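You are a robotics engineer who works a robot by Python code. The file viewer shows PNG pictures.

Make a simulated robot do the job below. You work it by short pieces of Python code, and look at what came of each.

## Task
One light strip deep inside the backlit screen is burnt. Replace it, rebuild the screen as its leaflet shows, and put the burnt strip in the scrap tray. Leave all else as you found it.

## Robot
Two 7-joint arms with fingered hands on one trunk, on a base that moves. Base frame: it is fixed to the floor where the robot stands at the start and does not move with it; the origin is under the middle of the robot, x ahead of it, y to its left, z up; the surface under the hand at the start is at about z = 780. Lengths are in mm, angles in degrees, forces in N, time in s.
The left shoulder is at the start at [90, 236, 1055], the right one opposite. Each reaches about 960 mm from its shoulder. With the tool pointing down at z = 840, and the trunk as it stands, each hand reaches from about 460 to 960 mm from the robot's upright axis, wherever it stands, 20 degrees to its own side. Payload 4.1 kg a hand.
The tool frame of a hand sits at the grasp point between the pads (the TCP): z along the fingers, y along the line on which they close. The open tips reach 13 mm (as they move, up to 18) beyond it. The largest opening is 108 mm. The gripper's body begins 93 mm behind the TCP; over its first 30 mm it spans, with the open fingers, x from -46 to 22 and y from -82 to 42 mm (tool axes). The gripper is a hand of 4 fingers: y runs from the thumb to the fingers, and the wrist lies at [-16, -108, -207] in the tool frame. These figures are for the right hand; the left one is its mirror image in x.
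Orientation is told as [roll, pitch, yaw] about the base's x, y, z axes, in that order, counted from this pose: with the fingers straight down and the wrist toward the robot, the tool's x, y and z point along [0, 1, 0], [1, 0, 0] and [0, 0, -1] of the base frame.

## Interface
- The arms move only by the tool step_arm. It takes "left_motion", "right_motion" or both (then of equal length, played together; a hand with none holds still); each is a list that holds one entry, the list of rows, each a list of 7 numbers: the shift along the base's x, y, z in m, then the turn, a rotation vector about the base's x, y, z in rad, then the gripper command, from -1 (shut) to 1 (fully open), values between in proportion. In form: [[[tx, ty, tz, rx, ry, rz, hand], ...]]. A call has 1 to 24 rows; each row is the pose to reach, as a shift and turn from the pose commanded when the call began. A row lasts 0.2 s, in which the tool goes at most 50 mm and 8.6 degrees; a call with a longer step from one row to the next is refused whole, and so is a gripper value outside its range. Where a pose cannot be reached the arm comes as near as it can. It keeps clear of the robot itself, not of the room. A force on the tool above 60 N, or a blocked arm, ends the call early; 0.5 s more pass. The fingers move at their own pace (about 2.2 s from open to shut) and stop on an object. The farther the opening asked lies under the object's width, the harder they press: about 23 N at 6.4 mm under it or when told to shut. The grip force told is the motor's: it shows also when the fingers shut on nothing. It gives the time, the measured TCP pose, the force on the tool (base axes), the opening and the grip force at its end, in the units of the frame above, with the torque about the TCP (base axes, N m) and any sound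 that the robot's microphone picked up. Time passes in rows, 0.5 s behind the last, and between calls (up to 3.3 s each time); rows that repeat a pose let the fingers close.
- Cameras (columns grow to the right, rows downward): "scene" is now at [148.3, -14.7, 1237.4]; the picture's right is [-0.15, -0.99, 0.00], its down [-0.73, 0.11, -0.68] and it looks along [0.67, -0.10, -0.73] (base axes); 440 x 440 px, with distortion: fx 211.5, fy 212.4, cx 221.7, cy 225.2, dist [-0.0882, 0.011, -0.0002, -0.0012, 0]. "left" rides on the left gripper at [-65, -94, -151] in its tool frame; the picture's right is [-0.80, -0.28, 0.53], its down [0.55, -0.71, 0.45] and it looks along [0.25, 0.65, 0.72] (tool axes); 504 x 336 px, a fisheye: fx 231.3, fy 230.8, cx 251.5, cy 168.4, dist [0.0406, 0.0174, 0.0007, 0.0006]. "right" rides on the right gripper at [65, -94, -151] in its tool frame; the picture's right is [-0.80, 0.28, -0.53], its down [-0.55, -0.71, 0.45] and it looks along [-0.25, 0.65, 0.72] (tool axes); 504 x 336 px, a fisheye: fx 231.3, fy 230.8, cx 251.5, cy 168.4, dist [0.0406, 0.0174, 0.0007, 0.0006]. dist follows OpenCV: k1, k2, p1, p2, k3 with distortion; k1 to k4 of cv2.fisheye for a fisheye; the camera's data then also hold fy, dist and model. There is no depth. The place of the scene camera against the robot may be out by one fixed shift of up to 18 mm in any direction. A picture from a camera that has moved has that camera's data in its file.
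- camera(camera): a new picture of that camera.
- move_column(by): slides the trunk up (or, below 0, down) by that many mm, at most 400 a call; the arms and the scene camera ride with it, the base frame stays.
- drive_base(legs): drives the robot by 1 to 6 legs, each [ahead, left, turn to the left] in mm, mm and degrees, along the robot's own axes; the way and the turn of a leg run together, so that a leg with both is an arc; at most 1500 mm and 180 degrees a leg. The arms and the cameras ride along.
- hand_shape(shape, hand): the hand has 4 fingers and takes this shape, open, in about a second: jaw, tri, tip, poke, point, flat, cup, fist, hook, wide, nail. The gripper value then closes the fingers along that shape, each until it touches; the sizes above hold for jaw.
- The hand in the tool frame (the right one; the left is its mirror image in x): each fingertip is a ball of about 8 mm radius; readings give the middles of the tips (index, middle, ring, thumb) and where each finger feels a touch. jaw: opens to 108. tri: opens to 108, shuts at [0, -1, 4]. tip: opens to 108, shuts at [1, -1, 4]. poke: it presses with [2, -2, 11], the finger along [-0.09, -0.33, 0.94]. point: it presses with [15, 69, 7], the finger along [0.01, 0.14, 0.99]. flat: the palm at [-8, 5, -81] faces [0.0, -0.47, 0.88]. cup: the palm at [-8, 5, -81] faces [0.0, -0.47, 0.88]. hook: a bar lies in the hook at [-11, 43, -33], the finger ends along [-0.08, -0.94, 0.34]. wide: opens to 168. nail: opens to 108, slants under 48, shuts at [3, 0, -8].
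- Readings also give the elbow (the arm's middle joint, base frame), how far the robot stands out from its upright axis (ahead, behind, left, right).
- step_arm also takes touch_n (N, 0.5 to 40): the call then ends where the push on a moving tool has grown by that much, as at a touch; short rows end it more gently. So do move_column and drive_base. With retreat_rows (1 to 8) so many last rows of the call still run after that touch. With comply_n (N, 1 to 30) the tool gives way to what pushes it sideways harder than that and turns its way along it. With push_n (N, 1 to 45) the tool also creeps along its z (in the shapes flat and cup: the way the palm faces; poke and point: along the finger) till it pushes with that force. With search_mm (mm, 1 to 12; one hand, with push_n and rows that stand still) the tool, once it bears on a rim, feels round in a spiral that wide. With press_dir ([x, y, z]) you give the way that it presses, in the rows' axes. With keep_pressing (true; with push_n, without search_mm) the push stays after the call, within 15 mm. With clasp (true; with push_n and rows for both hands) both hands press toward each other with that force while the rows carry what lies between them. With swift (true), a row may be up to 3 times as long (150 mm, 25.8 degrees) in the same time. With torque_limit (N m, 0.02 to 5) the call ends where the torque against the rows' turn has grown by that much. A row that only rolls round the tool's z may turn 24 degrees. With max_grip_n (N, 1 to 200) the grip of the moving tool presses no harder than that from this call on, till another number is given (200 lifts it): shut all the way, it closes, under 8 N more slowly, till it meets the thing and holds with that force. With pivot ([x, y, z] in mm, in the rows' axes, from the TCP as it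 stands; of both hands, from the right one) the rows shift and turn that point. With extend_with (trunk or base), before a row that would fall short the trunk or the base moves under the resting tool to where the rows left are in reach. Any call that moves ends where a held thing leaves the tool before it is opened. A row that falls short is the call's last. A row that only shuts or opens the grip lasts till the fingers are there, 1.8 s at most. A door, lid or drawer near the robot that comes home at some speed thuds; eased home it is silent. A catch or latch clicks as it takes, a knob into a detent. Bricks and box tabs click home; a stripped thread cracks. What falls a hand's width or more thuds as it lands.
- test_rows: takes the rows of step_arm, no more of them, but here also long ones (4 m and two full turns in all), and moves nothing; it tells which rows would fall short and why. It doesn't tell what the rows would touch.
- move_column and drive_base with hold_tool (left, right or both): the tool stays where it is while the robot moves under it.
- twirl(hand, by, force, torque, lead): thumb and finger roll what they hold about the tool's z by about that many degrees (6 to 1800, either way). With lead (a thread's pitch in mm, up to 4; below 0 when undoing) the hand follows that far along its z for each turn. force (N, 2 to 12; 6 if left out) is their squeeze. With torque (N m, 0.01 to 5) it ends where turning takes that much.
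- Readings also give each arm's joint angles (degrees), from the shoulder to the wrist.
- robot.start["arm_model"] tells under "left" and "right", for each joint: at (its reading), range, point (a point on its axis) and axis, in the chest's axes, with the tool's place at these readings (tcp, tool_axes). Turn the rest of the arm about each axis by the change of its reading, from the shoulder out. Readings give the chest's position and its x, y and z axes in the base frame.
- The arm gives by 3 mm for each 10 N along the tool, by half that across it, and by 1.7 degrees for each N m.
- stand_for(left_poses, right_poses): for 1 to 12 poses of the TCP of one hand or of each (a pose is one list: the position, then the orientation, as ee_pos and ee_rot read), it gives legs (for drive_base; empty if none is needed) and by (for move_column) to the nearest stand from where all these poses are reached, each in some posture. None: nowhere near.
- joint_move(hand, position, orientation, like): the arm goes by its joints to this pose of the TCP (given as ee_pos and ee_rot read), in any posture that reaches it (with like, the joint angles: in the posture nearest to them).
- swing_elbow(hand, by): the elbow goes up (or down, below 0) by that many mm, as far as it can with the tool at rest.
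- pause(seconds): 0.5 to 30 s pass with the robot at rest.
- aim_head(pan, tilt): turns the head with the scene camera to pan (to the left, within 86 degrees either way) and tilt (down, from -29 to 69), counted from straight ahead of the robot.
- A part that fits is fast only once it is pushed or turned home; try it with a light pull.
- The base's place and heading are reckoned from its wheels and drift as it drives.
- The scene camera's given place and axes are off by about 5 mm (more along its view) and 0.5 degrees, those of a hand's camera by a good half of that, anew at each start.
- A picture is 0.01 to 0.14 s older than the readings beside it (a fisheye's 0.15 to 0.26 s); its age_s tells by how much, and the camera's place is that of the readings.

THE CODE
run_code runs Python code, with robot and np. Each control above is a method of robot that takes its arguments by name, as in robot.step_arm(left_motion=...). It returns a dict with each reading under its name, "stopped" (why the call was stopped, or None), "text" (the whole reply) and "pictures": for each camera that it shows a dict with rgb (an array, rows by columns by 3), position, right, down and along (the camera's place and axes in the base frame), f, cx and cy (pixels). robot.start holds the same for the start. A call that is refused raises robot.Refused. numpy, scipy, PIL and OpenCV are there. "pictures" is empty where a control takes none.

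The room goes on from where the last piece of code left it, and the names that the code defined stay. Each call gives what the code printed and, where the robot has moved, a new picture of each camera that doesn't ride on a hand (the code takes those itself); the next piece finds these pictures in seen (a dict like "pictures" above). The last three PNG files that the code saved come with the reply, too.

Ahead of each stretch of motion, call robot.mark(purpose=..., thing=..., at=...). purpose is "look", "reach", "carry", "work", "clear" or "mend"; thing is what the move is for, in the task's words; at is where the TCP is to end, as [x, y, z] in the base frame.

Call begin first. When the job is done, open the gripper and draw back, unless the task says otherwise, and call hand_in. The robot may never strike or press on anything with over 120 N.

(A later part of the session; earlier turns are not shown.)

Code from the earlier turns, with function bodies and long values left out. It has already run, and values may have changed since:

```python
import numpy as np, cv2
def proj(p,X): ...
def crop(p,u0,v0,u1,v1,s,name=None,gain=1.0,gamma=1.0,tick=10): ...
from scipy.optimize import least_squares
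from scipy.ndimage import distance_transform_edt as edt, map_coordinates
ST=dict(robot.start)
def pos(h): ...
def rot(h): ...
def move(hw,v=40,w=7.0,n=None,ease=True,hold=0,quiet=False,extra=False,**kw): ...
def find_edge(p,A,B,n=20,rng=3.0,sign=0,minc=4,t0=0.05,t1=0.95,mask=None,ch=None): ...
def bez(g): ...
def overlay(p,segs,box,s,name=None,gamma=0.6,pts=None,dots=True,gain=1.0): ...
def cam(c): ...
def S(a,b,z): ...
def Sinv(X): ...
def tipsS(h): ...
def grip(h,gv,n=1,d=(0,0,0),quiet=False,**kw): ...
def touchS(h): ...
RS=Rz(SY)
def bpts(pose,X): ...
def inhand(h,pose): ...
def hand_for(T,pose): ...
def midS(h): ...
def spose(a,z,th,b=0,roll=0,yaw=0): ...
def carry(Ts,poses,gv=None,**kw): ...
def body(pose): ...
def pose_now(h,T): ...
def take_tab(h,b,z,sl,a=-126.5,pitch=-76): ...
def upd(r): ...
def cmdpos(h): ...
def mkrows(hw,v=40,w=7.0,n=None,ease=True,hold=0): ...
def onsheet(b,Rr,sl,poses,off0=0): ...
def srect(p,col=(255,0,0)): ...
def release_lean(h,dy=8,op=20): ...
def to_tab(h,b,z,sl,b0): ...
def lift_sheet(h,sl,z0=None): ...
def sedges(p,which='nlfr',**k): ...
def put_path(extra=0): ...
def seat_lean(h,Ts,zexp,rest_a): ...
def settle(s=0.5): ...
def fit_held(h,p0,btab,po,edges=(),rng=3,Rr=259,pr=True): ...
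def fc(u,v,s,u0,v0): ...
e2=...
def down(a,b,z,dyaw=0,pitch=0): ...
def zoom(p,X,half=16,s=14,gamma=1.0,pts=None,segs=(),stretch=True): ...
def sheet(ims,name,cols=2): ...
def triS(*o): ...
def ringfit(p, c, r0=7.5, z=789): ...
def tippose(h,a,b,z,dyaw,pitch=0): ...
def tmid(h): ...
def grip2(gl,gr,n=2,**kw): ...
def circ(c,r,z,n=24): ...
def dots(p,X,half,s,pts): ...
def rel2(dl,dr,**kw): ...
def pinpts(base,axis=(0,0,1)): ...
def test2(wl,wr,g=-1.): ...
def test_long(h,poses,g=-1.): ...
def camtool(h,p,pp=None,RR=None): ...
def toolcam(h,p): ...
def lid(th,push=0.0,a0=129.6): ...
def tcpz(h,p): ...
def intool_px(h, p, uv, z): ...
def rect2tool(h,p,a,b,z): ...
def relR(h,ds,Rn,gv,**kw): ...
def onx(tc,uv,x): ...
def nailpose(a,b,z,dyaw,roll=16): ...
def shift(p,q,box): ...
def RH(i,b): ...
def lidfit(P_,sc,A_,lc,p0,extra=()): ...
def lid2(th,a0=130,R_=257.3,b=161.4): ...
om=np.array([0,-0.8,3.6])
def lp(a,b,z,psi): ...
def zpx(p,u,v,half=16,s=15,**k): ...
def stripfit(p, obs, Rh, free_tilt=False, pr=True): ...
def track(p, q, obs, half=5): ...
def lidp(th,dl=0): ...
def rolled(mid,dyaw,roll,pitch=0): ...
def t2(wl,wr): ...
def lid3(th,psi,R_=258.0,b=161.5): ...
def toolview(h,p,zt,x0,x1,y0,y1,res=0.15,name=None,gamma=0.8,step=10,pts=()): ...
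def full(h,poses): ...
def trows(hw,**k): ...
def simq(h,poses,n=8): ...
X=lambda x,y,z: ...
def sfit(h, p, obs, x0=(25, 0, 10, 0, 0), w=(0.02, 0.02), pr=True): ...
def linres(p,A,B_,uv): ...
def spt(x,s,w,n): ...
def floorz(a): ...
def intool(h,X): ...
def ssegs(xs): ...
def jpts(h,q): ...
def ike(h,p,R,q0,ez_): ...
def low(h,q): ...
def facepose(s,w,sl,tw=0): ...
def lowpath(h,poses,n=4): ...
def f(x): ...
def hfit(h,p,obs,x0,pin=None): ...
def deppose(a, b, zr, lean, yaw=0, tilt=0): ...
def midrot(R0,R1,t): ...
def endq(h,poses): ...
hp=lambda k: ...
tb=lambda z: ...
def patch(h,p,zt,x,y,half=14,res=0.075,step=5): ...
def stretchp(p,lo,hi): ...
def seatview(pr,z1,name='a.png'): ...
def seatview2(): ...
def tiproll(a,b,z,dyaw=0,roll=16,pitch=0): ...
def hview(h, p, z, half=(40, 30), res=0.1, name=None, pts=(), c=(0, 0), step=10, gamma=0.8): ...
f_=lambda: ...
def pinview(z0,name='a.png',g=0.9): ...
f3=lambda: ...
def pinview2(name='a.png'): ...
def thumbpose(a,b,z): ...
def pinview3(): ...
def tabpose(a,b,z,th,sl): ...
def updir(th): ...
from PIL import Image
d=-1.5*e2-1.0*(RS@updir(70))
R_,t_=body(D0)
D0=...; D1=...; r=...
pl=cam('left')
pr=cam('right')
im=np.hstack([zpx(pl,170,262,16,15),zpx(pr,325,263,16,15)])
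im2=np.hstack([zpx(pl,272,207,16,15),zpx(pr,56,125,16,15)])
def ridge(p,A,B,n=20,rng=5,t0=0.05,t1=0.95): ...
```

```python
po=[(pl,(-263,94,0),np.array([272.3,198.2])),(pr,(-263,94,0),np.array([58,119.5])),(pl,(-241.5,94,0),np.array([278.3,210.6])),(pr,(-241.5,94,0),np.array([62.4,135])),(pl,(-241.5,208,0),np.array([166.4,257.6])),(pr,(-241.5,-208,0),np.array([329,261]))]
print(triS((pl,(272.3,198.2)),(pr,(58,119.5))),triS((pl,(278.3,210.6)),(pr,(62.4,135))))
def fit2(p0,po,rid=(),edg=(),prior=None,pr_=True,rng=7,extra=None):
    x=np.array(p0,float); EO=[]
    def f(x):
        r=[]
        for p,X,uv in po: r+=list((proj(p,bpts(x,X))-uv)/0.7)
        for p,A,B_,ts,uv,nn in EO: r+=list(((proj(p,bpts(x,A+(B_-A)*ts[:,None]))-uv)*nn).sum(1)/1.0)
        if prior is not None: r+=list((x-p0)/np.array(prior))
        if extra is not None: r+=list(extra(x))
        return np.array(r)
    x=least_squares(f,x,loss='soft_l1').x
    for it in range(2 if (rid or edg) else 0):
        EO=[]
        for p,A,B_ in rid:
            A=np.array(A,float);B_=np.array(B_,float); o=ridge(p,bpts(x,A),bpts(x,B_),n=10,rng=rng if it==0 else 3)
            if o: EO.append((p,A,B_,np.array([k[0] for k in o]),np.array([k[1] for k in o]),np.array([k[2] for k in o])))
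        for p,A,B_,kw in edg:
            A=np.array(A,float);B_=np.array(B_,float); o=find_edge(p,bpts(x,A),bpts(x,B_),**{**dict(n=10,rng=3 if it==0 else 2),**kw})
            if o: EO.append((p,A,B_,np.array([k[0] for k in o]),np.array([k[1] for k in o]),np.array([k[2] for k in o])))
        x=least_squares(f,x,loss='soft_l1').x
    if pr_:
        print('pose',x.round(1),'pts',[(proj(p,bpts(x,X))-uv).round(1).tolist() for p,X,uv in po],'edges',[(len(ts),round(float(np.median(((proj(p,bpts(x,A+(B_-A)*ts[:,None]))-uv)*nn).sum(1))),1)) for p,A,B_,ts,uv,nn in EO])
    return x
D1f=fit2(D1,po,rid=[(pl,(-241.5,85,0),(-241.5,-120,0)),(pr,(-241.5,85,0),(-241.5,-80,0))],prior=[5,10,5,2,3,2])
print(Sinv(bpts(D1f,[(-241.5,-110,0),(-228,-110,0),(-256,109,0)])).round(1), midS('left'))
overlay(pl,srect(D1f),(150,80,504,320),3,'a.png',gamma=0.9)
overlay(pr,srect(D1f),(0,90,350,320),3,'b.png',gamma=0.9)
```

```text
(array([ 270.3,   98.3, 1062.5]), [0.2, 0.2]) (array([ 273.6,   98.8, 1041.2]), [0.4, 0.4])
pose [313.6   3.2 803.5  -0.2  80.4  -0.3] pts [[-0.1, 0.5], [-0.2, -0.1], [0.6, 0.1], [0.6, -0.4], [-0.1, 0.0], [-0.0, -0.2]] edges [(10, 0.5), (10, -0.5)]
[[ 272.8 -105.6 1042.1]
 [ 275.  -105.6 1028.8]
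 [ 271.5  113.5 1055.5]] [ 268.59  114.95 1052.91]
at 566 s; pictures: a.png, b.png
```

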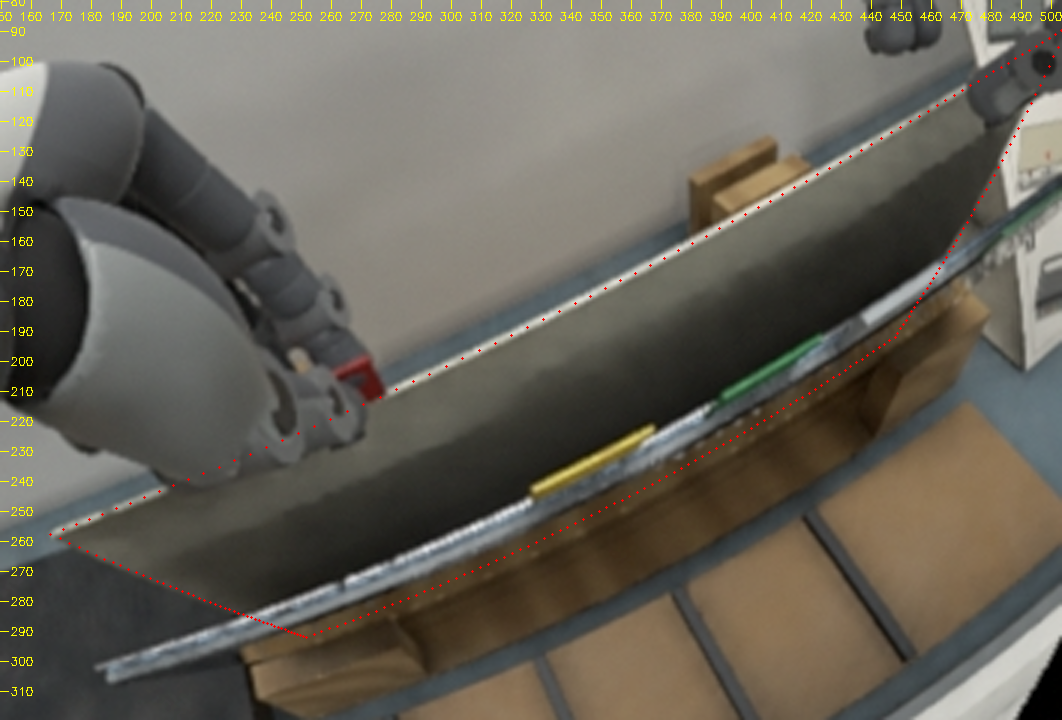

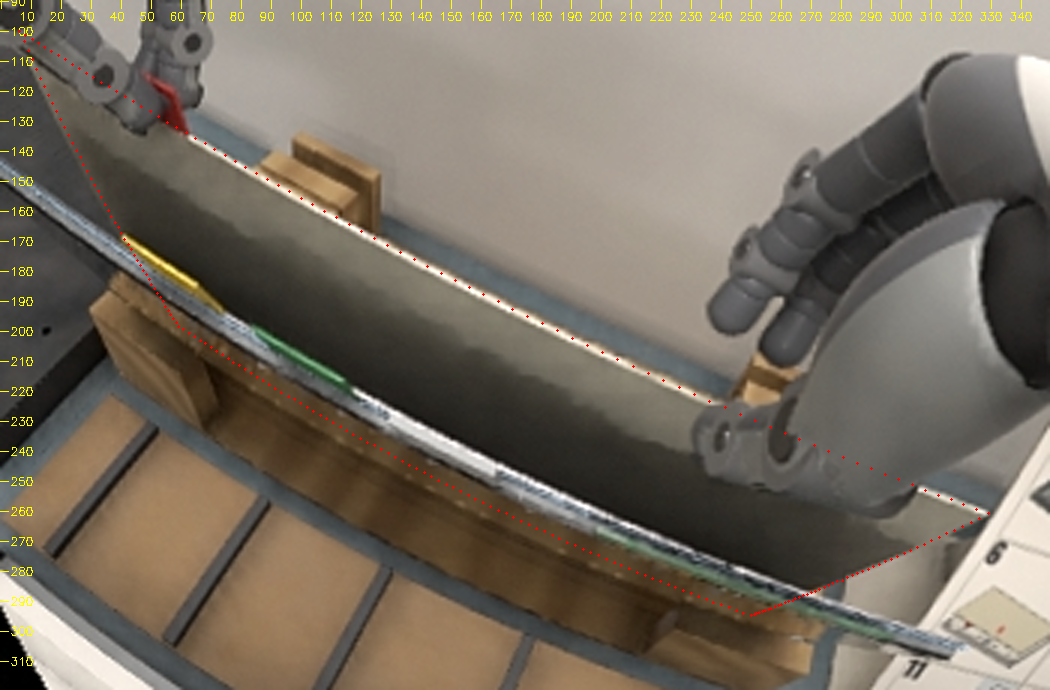

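```python
wr=[tabpose(270.3,-105.6,1050,80,14),tabpose(273.9,-105.6,1029.0,80,14)]
print(trows({'right':wr},v=[14,12],w=5))
robot.mark(purpose='reach',thing='diffuser',at=list(wr[-1][0]))
r=move({'right':wr},v=[14,12],w=5,hold=1)
print(midS('right'),tipsS('right'),r.get('right_touch'))
if not r['stopped'] and r.get('right_touch') is None:
    r=grip('right',-1,n=2,max_grip_n=200); print(midS('right'),touchS('right'),r.get('left_mean force'))
pl=cam('left'); pr=cam('right')
overlay(pl,srect(D1f),(150,80,504,320),3,'a.png',gamma=0.9)
overlay(pr,srect(D1f),(0,50,400,320),2.6,'b.png',gamma=0.9)
```

```text
(4, ['every row is in reach'])
t 568.1 stopped: None
  right [873.6, -138.0, 1031.8] [13.8, -9.7, 3.7] F [1.4, -0.3, -0.6] T [0.0, -0.04, -0.01] open 17.8 gf 0.1
  * left_touch : [[-8.7, 0.9, 3.3], [6.0, 0.9, 4.5], None, [-0.6, -1.0, 3.8]]
  * right joints allow a turn about the tool's z of : [80.0, -20.0]
  * stops so far : 1
[ 272.33 -106.64 1027.45] [[ 289.3  -97.3 1032.5]
 [ 289.9 -114.4 1029.1]
 [ 255.6 -147.4 1081.2]
 [ 255.  -107.4 1024.1]] None
t 569.8 stopped: None
  right [874.5, -138.3, 1032.1] [13.7, -9.7, 3.6] F [2.3, -2.5, 0.5] T [-0.02, -0.01, -0.09] open 0.1 gf 23.0
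  * left_mean force : [-0.03, 0.48, -0.81]
  * left_touch : [[-10.4, 0.5, 4.2], [10.5, 0.9, 3.5], None, [-1.3, -1.2, 2.9]]
  * right_mean force : [0.15, -0.41, 0.17]
  * right_touch : [[11.3, -0.1, 4.1], [-6.8, -0.1, 3.1], None, [1.3, -0.9, 2.7]]
  * right joints allow a turn about the tool's z of : [80.0, -20.0]
  * stops so far : 1
[[ 278.3  -95.1 1031.3]
 [ 278.6 -113.4 1028.8]
 [ 255.4 -149.6 1087. ]
 [ 267.  -106.  1028.1]]
[ 272.75 -105.12 1029.08] [[273.2, -95.5, 1030.8], [273.9, -113.3, 1027.5], None, [272.7, -105.5, 1029.7]] [-0.03, 0.48, -0.81]
at 570 s; pictures: scene, a.png, b.png
```

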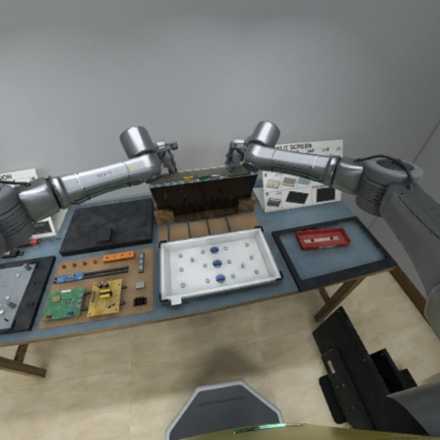

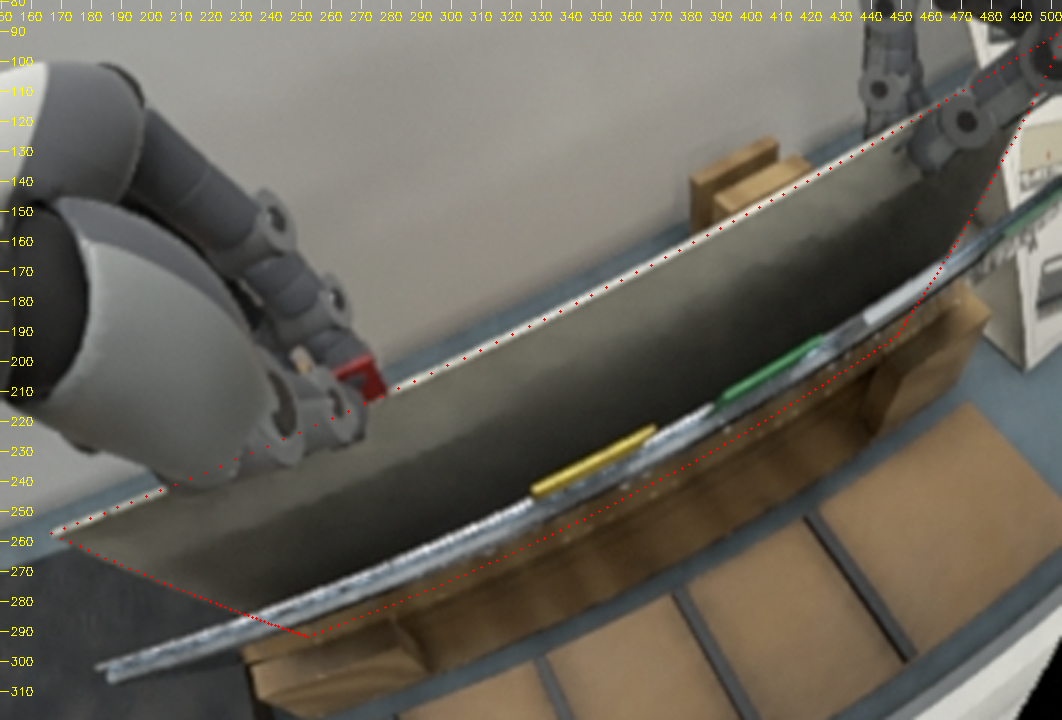

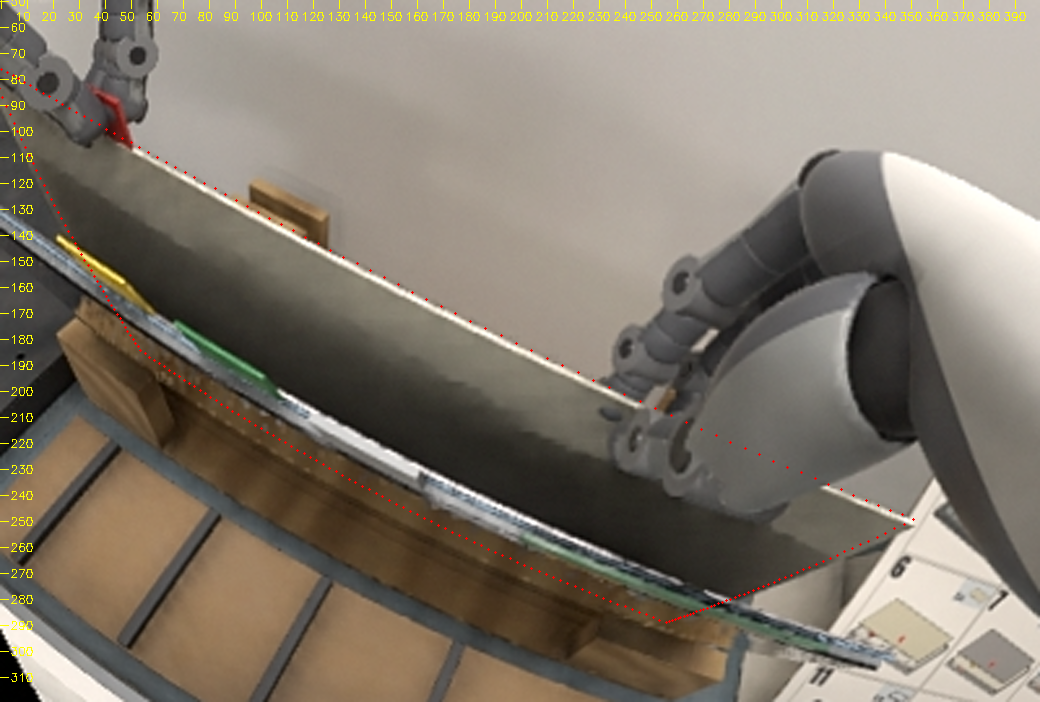

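```python
D2=np.array([313.6,3.2,803.5,-0.2,80.0,-0.3])
Ts={h:inhand(h,D2) for h in ('left','right')}
for h in Ts:
    R_,t_=body(D2); print(h,(R_.T@(S(*midS(h))-t_)).round(1))
pth=[spose(307,840,80,b=3.2),spose(290,935,80,b=3),spose(268,1052,80,b=3),spose(240,1068,79,b=2),spose(195,1064,78,b=1),spose(165,1000,77,b=0),spose(135,900,76,b=-3,roll=-1),spose(120,850,76,b=-5,roll=-2)]
hw={h:[hand_for(T,p) for p in pth] for h,T in Ts.items()}
print(trows(hw,v=[25]+[42]*7,w=6))
for h in hw: print(simq(h,hw[h]))
print([Sinv(k[0]).round(0).tolist() for k in hw['left']])
print(Sinv(bpts(pth[-1],[(0,208,0),(0,-208,0)])))
```

```text
left [-254.1  110.5   -1.5]
right [-228.8 -109.3   -0.6]
(16, ['every row is in reach'])
[([76.0, 39.0, -75.0, 81.0, 43.0, -52.0, 80.0], np.float64(0.0)), ([83.0, 44.0, -72.0, 87.0, 51.0, -60.0, 78.0], np.float64(0.0)), ([92.0, 47.0, -68.0, 89.0, 61.0, -68.0, 74.0], np.float64(0.0)), ([92.0, 50.0, -67.0, 96.0, 60.0, -71.0, 78.0], np.float64(0.0)), ([91.0, 54.0, -66.0, 108.0, 57.0, -75.0, 86.0], np.float64(0.0)), ([85.0, 55.0, -69.0, 118.0, 48.0, -75.0, 94.0], np.float64(0.0)), ([70.0, 52.0, -70.0, 125.0, 30.0, -77.0, 100.0], np.float64(0.0)), ([58.0, 48.0, -64.0, 126.0, 21.0, -79.0, 96.0], np.float64(0.0))]
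[([72.0, 42.0, -72.0, 75.0, 53.0, -42.0, 61.0], np.float64(0.0)), ([79.0, 48.0, -70.0, 82.0, 59.0, -50.0, 61.0], np.float64(0.0)), ([88.0, 52.0, -66.0, 85.0, 68.0, -59.0, 58.0], np.float64(0.0)), ([87.0, 56.0, -65.0, 93.0, 67.0, -61.0, 63.0], np.float64(0.0)), ([85.0, 62.0, -64.0, 106.0, 63.0, -62.0, 70.0], np.float64(0.0)), ([77.0, 65.0, -66.0, 116.0, 52.0, -60.0, 78.0], np.float64(0.0)), ([65.0, 64.0, -68.0, 122.0, 34.0, -59.0, 86.0], np.float64(0.0)), ([59.0, 62.0, -70.0, 123.0, 26.0, -59.0, 88.0], np.float64(0.0))]
[[260.0, 115.0, 1093.0], [243.0, 115.0, 1188.0], [221.0, 115.0, 1305.0], [189.0, 114.0, 1320.0], [140.0, 113.0, 1315.0], [105.0, 112.0, 1250.0], [71.0, 113.0, 1147.0], [56.0, 115.0, 1095.0]]
[[ 120.    202.87  842.74]
 [ 120.   -212.87  857.26]]
at 570 s; pictures: scene
```

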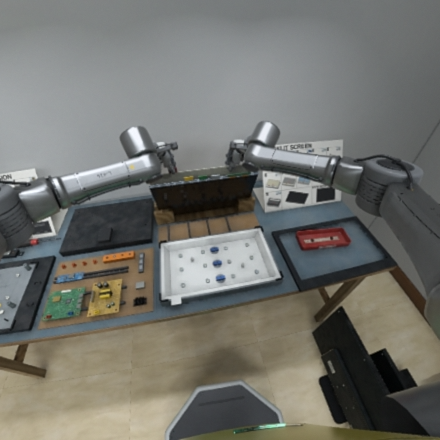

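```python
p1=[spose(309.5,828,80,b=3.2,roll=-0.2,yaw=-0.3),spose(291,935,80,b=3,roll=-0.2,yaw=-0.3),spose(270,1048,80,b=3,roll=-0.2,yaw=-0.3),spose(258,1070,80,b=2.5,roll=-0.2,yaw=-0.3)]
robot.mark(purpose='carry',thing='diffuser',at=list(hand_for(Ts['left'],p1[-1])[0]))
r=carry(Ts,p1,v=[20,40,40,30],w=6,hold=2)
print(touchS('left'),touchS('right'))
pl=cam('left'); pr=cam('right'); ps=cam('scene')
Da=pose_now('left',Ts['left']); Db=pose_now('right',Ts['right']); print(Da.round(1),Db.round(1))
overlay(pl,srect(Da),(100,60,504,336),2.5,'a.png',gamma=0.9)
overlay(pr,srect(Db),(0,60,404,336),2.5,'b.png',gamma=0.9)
overlay(ps,srect(Db),(110,60,310,250),5,'c.png',gamma=0.9)
```

```text
t 572.6 stopped: None
  left [799.5, 81.1, 1322.9] [-13.9, -10.0, 3.1] F [-0.6, 2.6, -0.1] T [0.03, -0.01, 0.0] open 0.0 gf 23.3
  right [817.2, -142.1, 1299.9] [13.9, -9.8, 3.6] F [0.8, -1.5, -1.6] T [-0.01, -0.01, -0.07] open 0.1 gf 23.9
  * left_mean force : [-0.25, 0.45, -0.94]
  * left_touch : [[-9.2, 2.2, 4.0], [8.9, 0.5, 4.3], None, [-1.1, 0.2, 4.1]]
  * right_mean force : [0.23, -0.2, -0.75]
  * right_touch : [[10.7, 0.4, 3.9], [-9.1, 0.1, 3.8], None, [0.8, -1.3, 3.1]]
  * left joints allow a turn about the tool's z of : [100.0, -90.0]
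  * right joints allow a turn about the tool's z of : [100.0, -80.0]
  * stops so far : 1
[[213.8, 106.2, 1321.6], [213.0, 123.7, 1316.8], None, [212.2, 114.0, 1319.3]] [[216.3, -96.5, 1298.8], [216.9, -115.7, 1294.1], None, [214.9, -106.3, 1296.9]]
[ 257.3    3.3 1070.2   -0.2   80.    -0.3] [ 256.5    3.6 1071.8   -0.    79.9   -0.3]
at 573 s; pictures: scene, a.png, b.png, c.png
```

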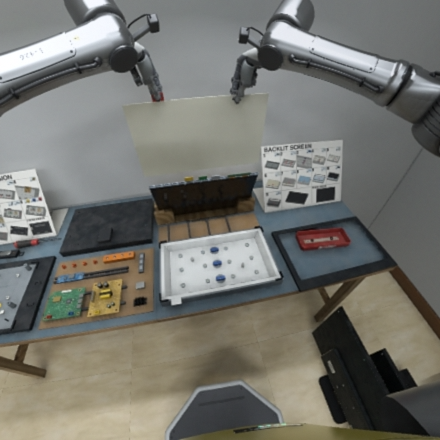

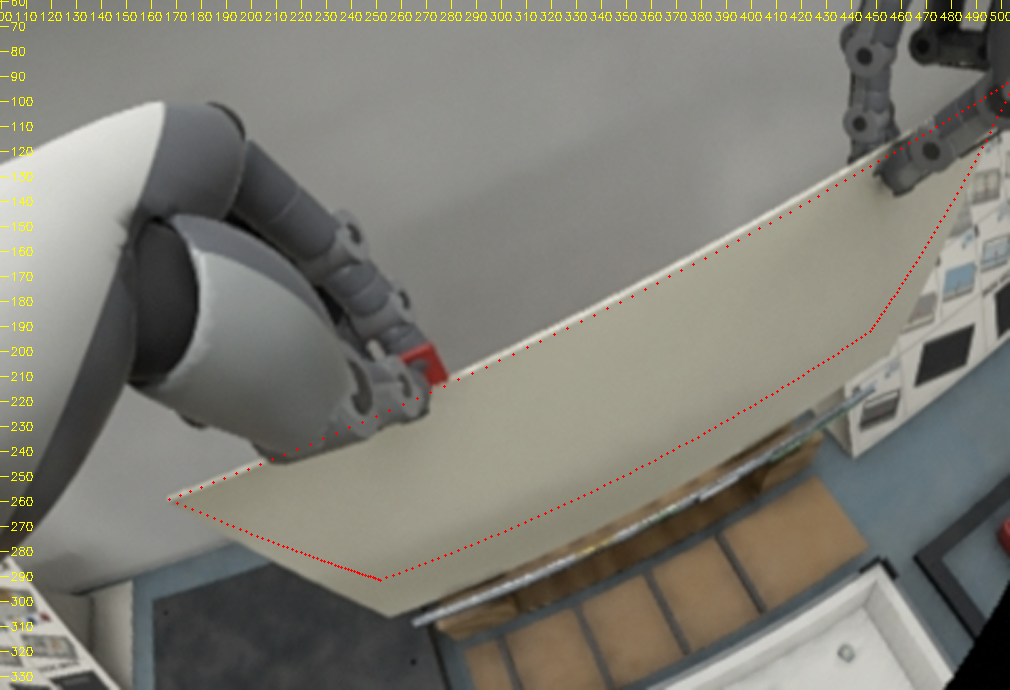

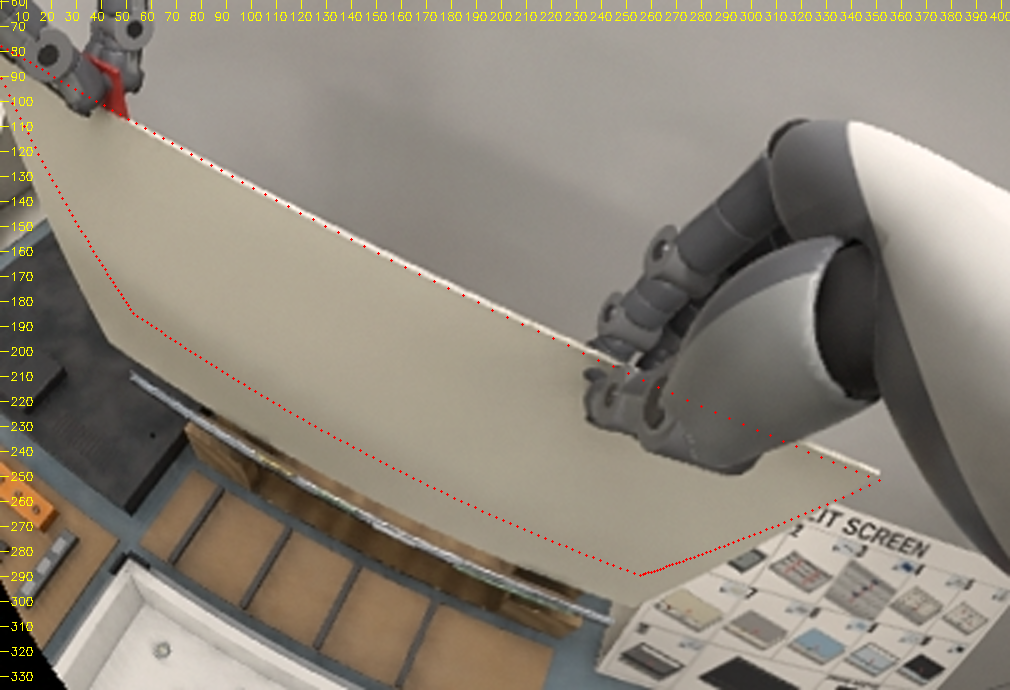

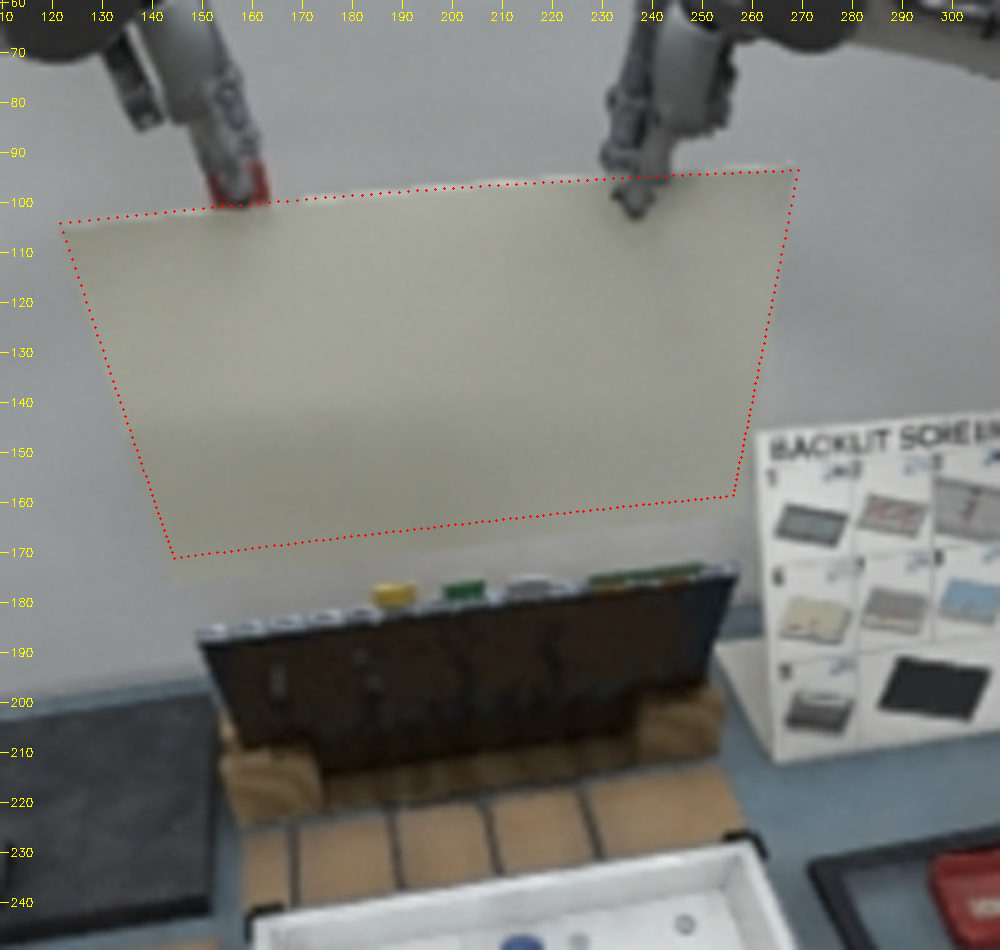

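```python
pl=cam('left'); pr=cam('right')
im=np.hstack([zpx(pl,170,260,16,15),zpx(pl,255,303,16,15)]); im2=np.hstack([zpx(pr,349,249,16,15),zpx(pr,44,195,16,15)])
Image.fromarray(np.vstack([im,im2])).save('a.png')
po=[(pl,(-241.5,208,0),np.array([167,258])),(pl,(0,208,0),np.array([254.5,306.3])),(pr,(-241.5,-208,0),np.array([351.5,248.3])),(pr,(0,208,0),np.array([42.5,196]))]
x0=Da.copy(); x0[0]-=28; x0[4]=86; x0[2]-=3
def pinchres(x,cons):
    R_,t_=body(x); r=[]
    for h,l0 in cons.items():
        l=R_.T@(S(*midS(h))-t_); r+=[(l[0]-l0[0])/2,(l[1]-l0[1])/2,(l[2]-l0[2])/1.5]
    return r
CONS={'left':(-254.5,110.5,-1),'right':(-228.8,-109.3,-0.6)}
edg=[(pl,(0,200,0),(0,-200,0),{}),(pr,(0,200,0),(0,-150,0),{}),(pl,(-241.5,208,0),(0,208,0),{}),(pr,(-160,208,0),(0,208,0),{})]
D3=fit2(x0,po,rid=[(pl,(-241.5,85,0),(-241.5,-80,0)),(pr,(-241.5,85,0),(-241.5,-80,0))],edg=edg,rng=4,extra=lambda x:pinchres(x,CONS))
print(np.round(pinchres(D3,CONS),1))
overlay(pl,srect(D3),(100,60,504,336),2.5,'b.png',gamma=0.9)
overlay(pr,srect(D3),(0,60,404,336),2.5,'c.png',gamma=0.9)
```

```text
pose [ 230.7    3.7 1068.4    0.2   86.5    0.5] pts [[-0.3, 1.6], [0.8, 0.3], [-0.3, -0.1], [0.1, -0.3]] edges [(10, 1.2), (10, -1.0), (10, 0.4), (10, -0.3), (8, -0.0), (10, -0.0)]
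[ 1.6  0.7 -1.1 -0.5  0.2 -1. ]
at 573 s; pictures: a.png, b.png, c.png
```

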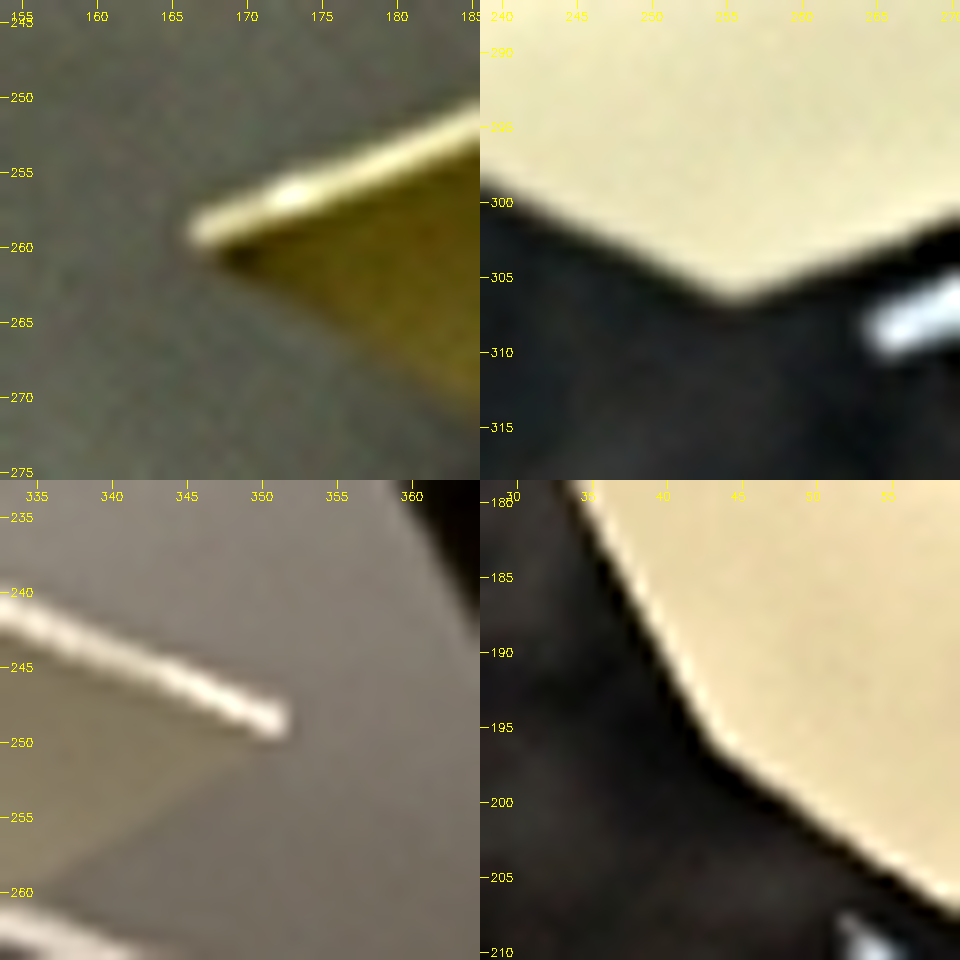

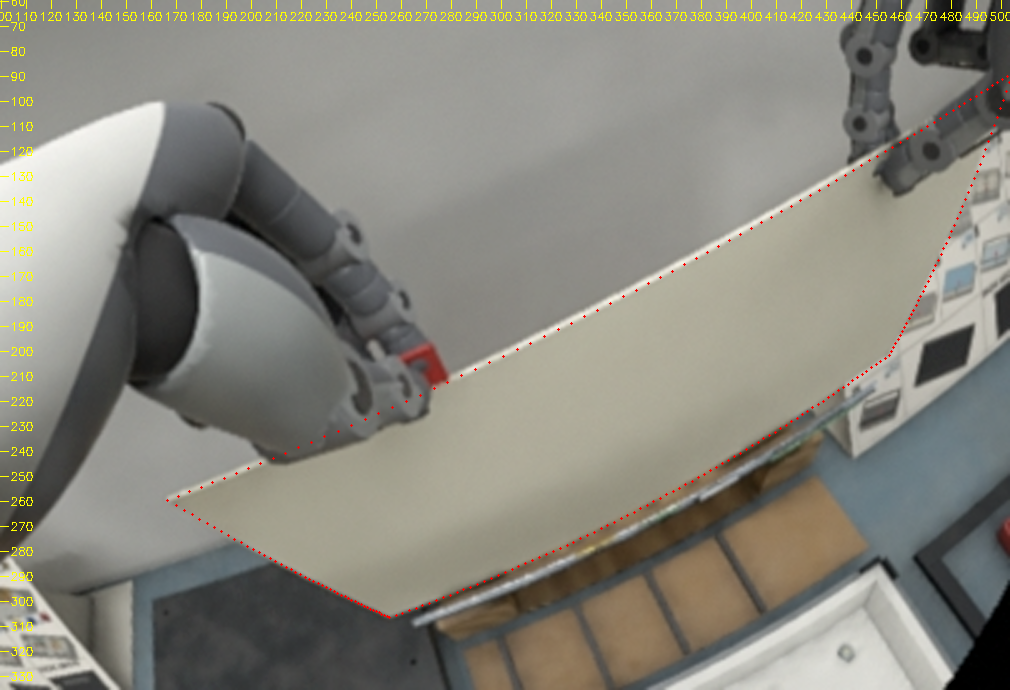

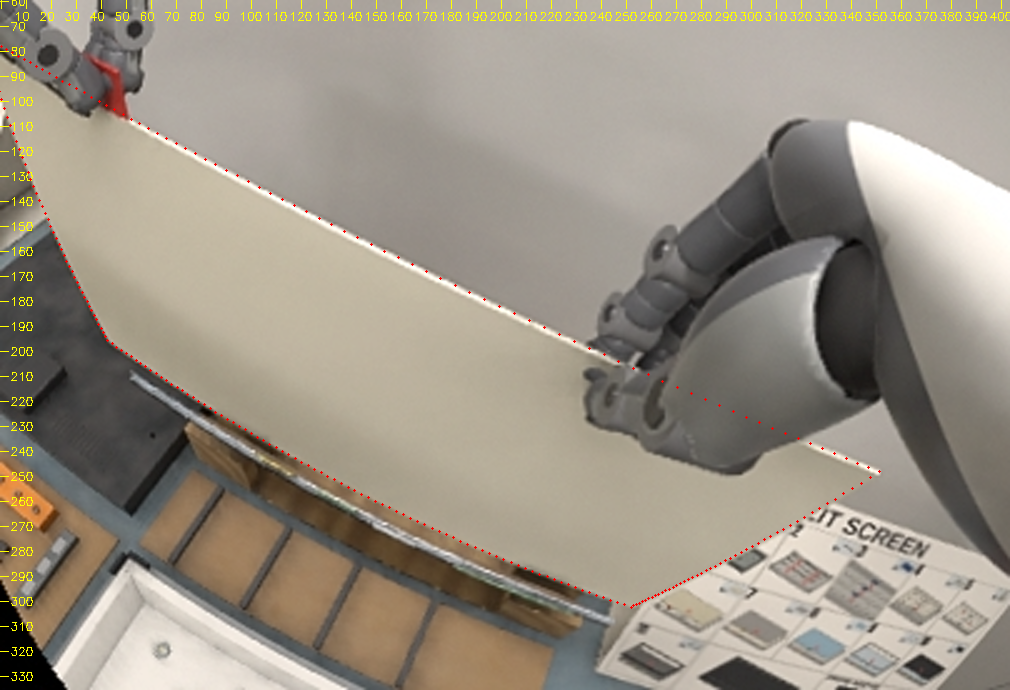

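```python
def mkhold(pose,pose_or):
    # pose: true sheet pose; pose_or: the pose the hands' orientation belongs to
    R_,t_=body(pose); Ro,_=body(pose_or); H={}
    for h in ('left','right'):
        m=pos(h)+rot(h)@om
        H[h]=(R_.T@(m-t_),Ro.T@rot(h))
    return H
def hold2(H,h,pose,dth,dl=(0,0,0)):
    po_=np.array(pose,float); po_[4]-=dth
    R=body(po_)[0]@H[h][1]; return bpts(pose,H[h][0]+np.array(dl))-R@om,R
Dor=D3.copy(); Dor[4]=80.0
HD=mkhold(D3,Dor); print({h:HD[h][0].round(1) for h in HD})
pth=[(spose(196,1064,85.3,b=2,roll=0,yaw=0.3),8),(spose(165,1010,84,b=0,roll=-0.3,yaw=0),10),(spose(135,905,82.5,b=-3,roll=-1.3),11.5),(spose(119,848,82,b=-5,roll=-2),12)]
hw={h:[hold2(HD,h,p,d) for p,d in pth] for h in HD}
print(trows(hw,v=[28,36,38,28],w=5))
robot.mark(purpose='carry',thing='diffuser',at=list(hw['left'][-1][0]))
r=move(hw,v=[28,36,38,28],w=5,hold=3)
pl=cam('left'); pr=cam('right'); ps=cam('scene')
D4=np.array(pth[-1][0],float)
overlay(pl,srect(D4),(100,60,504,336),2.5,'a.png',gamma=0.9)
overlay(pr,srect(D4),(0,60,404,336),2.5,'b.png',gamma=0.9)
overlay(ps,srect(D4),(120,150,320,320),5,'c.png',gamma=0.9)
```

```text
{'left': array([-251.2,  112.6,   -3.2]), 'right': array([-228.9, -109.7,   -2.2])}
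(10, ['every row is in reach'])
t 575.7 stopped: None
  left [668.0, 74.1, 1095.9] [-16.1, -20.2, 3.5] F [-2.0, 3.9, -1.0] T [0.02, 0.03, -0.03] open 0.0 gf 22.6
  right [685.9, -148.4, 1078.1] [11.9, -19.7, 3.5] F [-0.6, -3.4, -1.2] T [-0.04, 0.06, 0.03] open 0.1 gf 23.4
  * left_mean force : [-0.31, 3.56, -0.52]
  * left_touch : [[-10.3, 2.0, 2.5], [8.8, 1.0, 3.1], None, [-1.1, -0.2, 4.5]]
  * right_mean force : [0.71, -3.46, -1.19]
  * right_touch : [[8.7, 1.3, 4.5], [-8.7, 1.6, 3.0], None, [1.5, -1.2, 4.0]]
  * left joints allow a turn about the tool's z of : [360.0, -80.0]
  * right joints allow a turn about the tool's z of : [100.0, -350.0]
  * stops so far : 1
at 576 s; pictures: scene, a.png, b.png, c.png
```

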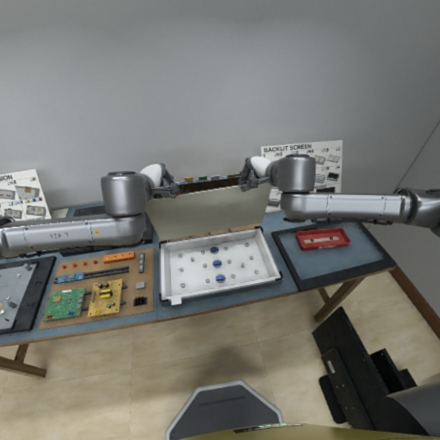

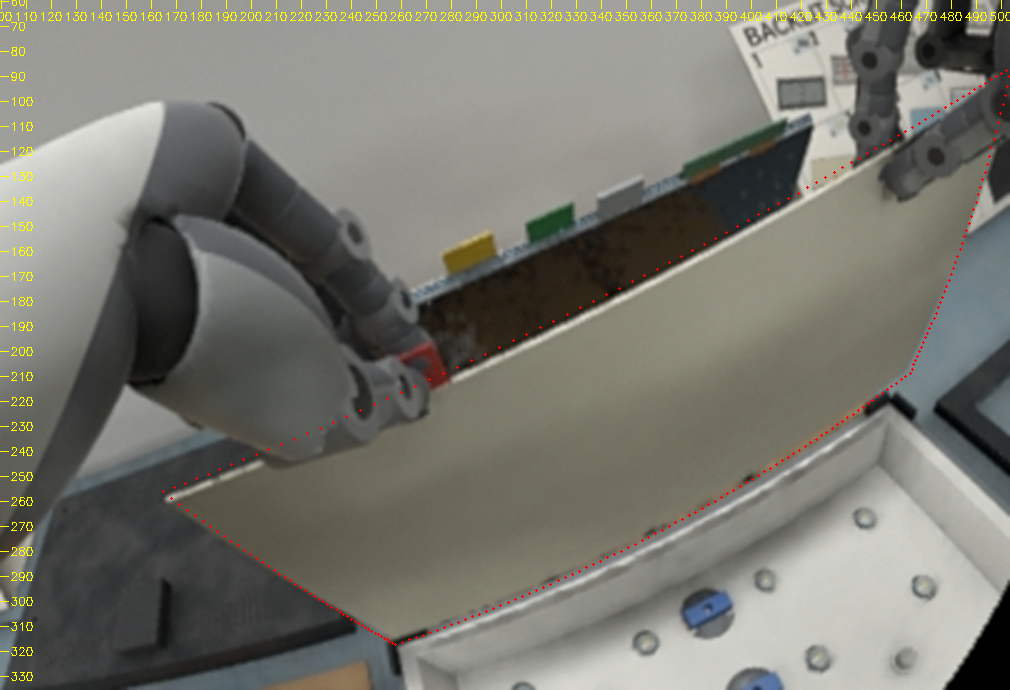

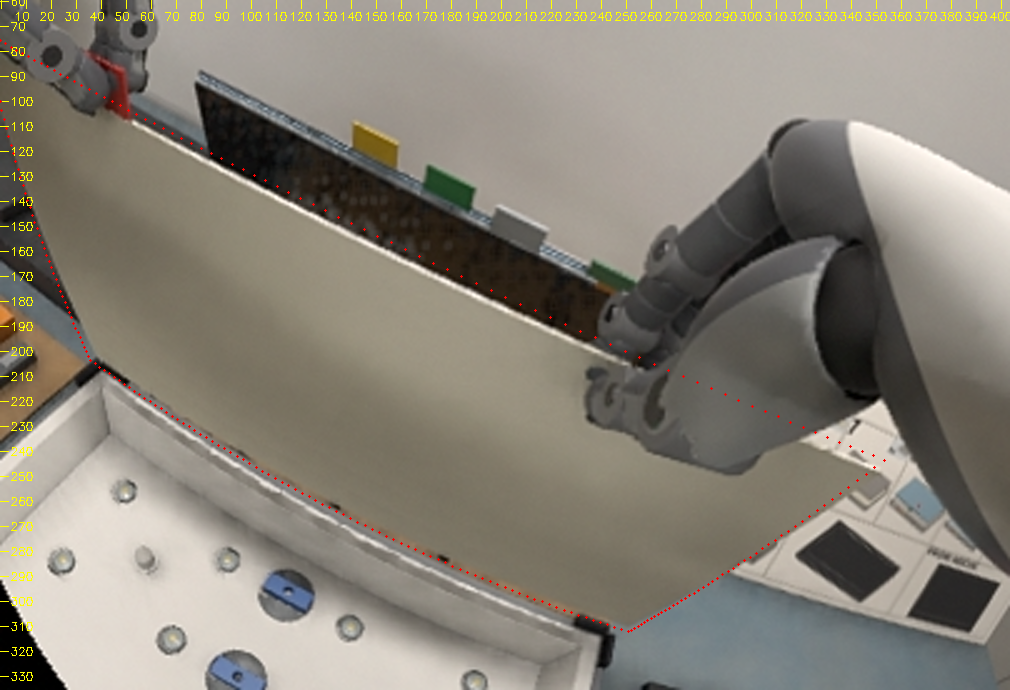

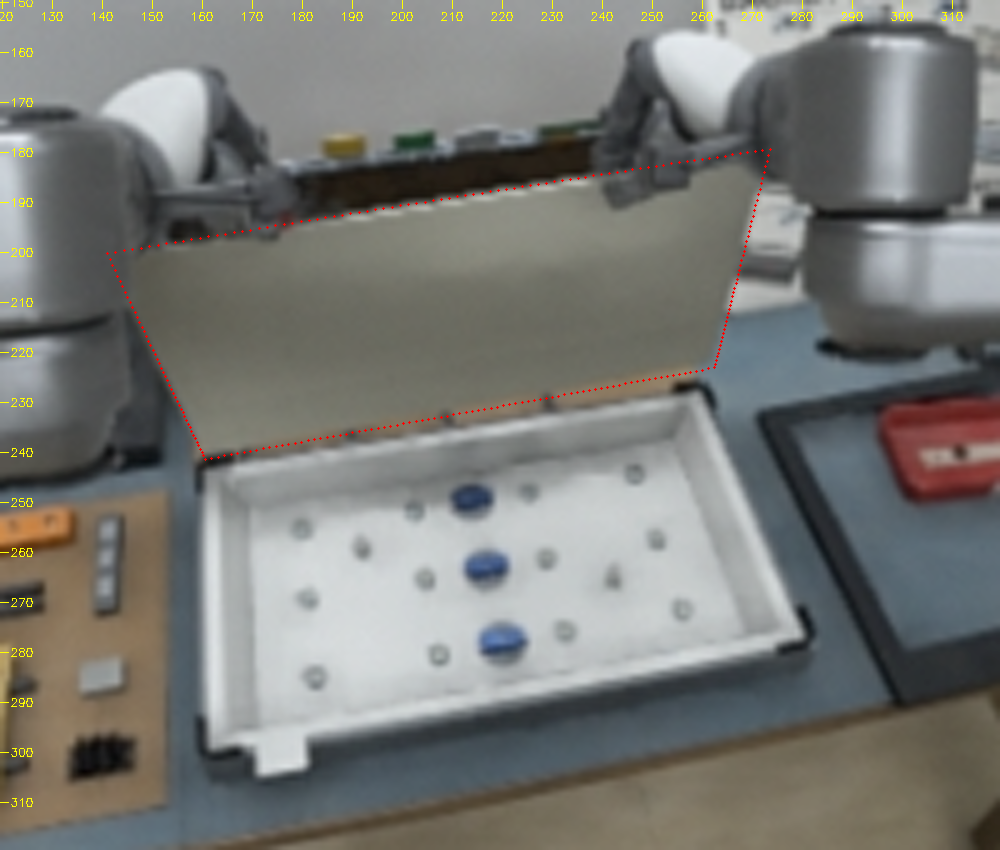

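```python
pl=cam('left'); pr=cam('right'); ps=cam('scene')
def gsegs(bo=209.3,af=131,z=823):
    sg=[]
    for s in (1,-1):
        for pts in ([(107,bo,z),(af,bo,z),(af,185,z)],[(107,bo+5,z),(107,bo,z),(107,bo,813)],[(af+5,185,z),(af,185,z),(af,185,813)]):
            P=[S(a,s*b,zz) for a,b,zz in pts]; sg+=[(P[i],P[i+1],(0,255,0)) for i in range(len(P)-1)]
    return sg
edg=[(pl,(0,170,0),(0,-170,0),{}),(pr,(0,170,0),(0,-170,0),{}),(pl,(-241.5,208,0),(-20,208,0),{}),(pr,(-160,208,0),(-20,208,0),{}),(pr,(-200,-208,0),(0,-208,0),{}),(pl,(-100,-208,0),(0,-208,0),{})]
D4f=fit2(D4,[(pl,(-241.5,208,0),np.array([166,259]))],rid=[(pl,(-241.5,85,0),(-241.5,-80,0)),(pr,(-241.5,85,0),(-241.5,-80,0))],edg=edg,rng=4,extra=lambda x:pinchres(x,CONS),prior=[10,10,10,3,5,3])
ims=[zoom(p,S(120,b,828),20,12,segs=gsegs()+srect(D4f),gamma=0.8) for p in (pl,pr) for b in (205,-205)]
Image.fromarray(np.vstack([np.hstack(ims[:2]),np.hstack(ims[2:])])).save('a.png')
print(Sinv(bpts(D4f,[(0,208,0),(0,-208,0)])).round(1))
```

```text
pose [122.2  -4.1 844.9  -2.1  81.   -0.3] pts [[0.2, -0.0]] edges [(10, -0.1), (10, 0.2), (6, -1.1), (6, -1.2), (10, -0.1), (10, 0.6), (9, 0.1), (10, -0.7)]
[[ 123.4  203.8  837.3]
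 [ 121.  -212.   852.4]]
at 576 s; pictures: a.png
```

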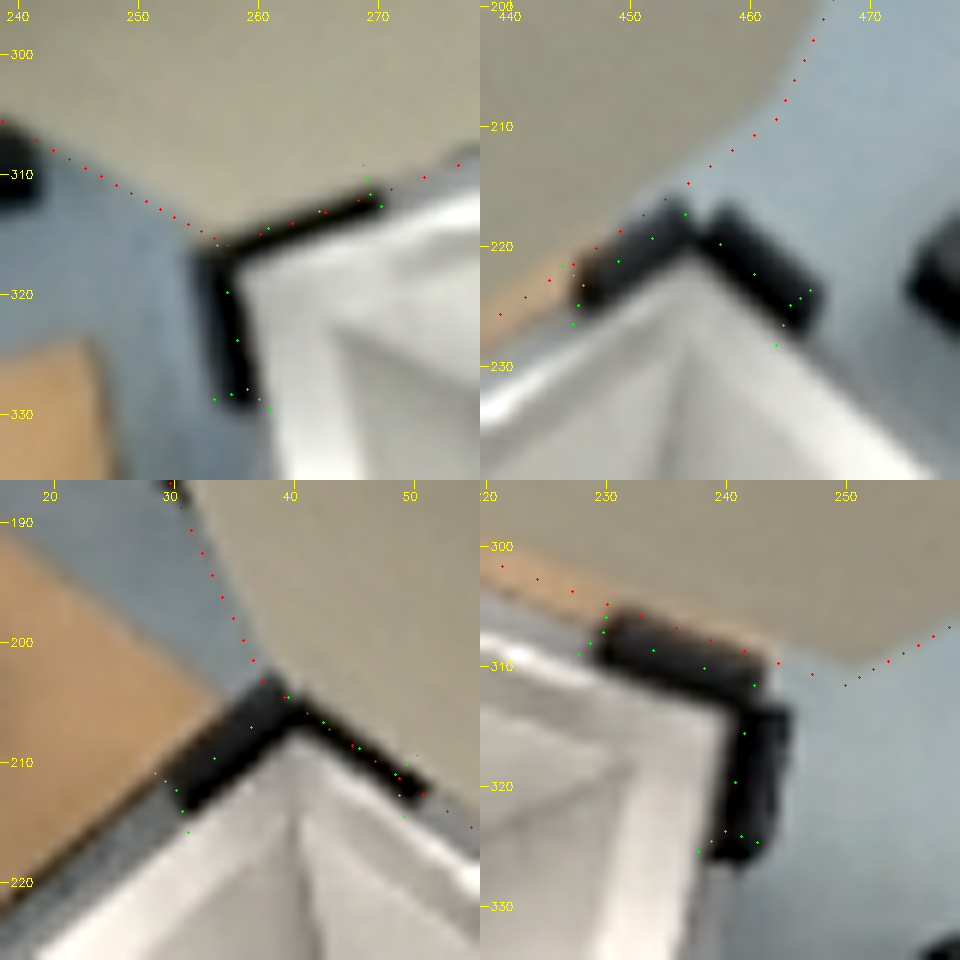

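```python
def mkhold2(pose,dth):
    po_=np.array(pose,float); po_[4]-=dth; return mkhold(pose,po_)
def about(pose,X,dpos=(0,0,0),droll=0,dth=0,dyaw=0):
    # new pose with local point X shifted by dpos (S axes) and the angles changed
    p=np.array(pose,float); q=p.copy(); q[3]+=droll; q[4]+=dth; q[5]+=dyaw
    q[:3]+=Sinv(bpts(p,X))+np.array(dpos,float)-Sinv(bpts(q,X)); return q
def fsum(r=None):
    F={h:RS.T@np.array(ST.get(h+'_mean force',ST[h+'_force'])) for h in ('left','right')}
    return {'L':F['left'].round(1).tolist(),'R':F['right'].round(1).tolist(),'sum':(F['left']+F['right']).round(1).tolist()}
D4f[2]+=0.7
HD=mkhold2(D4f,11); print({h:HD[h][0].round(1) for h in HD}); print(fsum())
FL=(0,208,0); FR=(0,-208,0)
pa=about(D4f,FL,(-3,0,-12)); pb=about(D4f,FL,(-3.5,0.5,-21)); pc=about(D4f,FL,(-3.5,7,-21))
for p in (pa,pb,pc): print(Sinv(bpts(p,[FL,FR])).round(1).tolist())
hw={h:[hold2(HD,h,p,11) for p in (pa,pb,pc)] for h in HD}
print(trows(hw,v=[8,6,3],w=3))
robot.mark(purpose='carry',thing='diffuser',at=list(hw['left'][-1][0]))
r=move(hw,v=[8,6,3],w=3,hold=3); print(fsum())
pl=cam('left'); pr=cam('right')
ims=[zoom(p,S(120,b,820),20,12,segs=gsegs()+srect(pc),gamma=0.8) for p in (pl,pr) for b in (205,-205)]
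Image.fromarray(np.vstack([np.hstack(ims[:2]),np.hstack(ims[2:])])).save('a.png')
```

```text
{'left': array([-254.6,  110.8,   -2.9]), 'right': array([-228.1, -109.9,   -1.1])}
{'L': [-0.1, 3.6, -0.5], 'R': [0.5, -3.5, -1.2], 'sum': [0.4, 0.1, -1.7]}
[[120.4, 203.8, 826.0], [118.0, -212.0, 841.1]]
[[119.9, 204.3, 817.0], [117.5, -211.5, 832.1]]
[[119.9, 210.8, 817.0], [117.5, -205.0, 832.1]]
(7, ['every row is in reach'])
t 578.2 stopped: None
  left [665.1, 80.5, 1074.8] [-16.1, -20.2, 3.6] F [-0.1, 0.1, -1.7] T [0.01, -0.01, -0.03] open 0.0 gf 23.0
  right [682.5, -142.9, 1060.0] [11.3, -19.9, 3.8] F [-0.7, -1.7, 0.7] T [-0.02, -0.01, -0.03] open 0.1 gf 22.8
  * left_mean force : [-0.06, -0.02, -1.91]
  * left_touch : [[-9.8, 2.0, 2.5], [11.0, -0.3, 4.0], None, [-0.6, -0.8, 4.3]]
  * right_mean force : [0.21, -1.29, 0.3]
  * right_touch : [[9.4, 0.7, 3.2], [-8.8, 1.0, 2.6], None, [1.3, -0.4, 3.2]]
  * left joints allow a turn about the tool's z of : [360.0, -80.0]
  * right joints allow a turn about the tool's z of : [100.0, -350.0]
  * stops so far : 1
{'L': [-0.1, -0.0, -1.9], 'R': [0.1, -1.3, 0.3], 'sum': [0.1, -1.3, -1.6]}
at 578 s; pictures: scene, a.png
```

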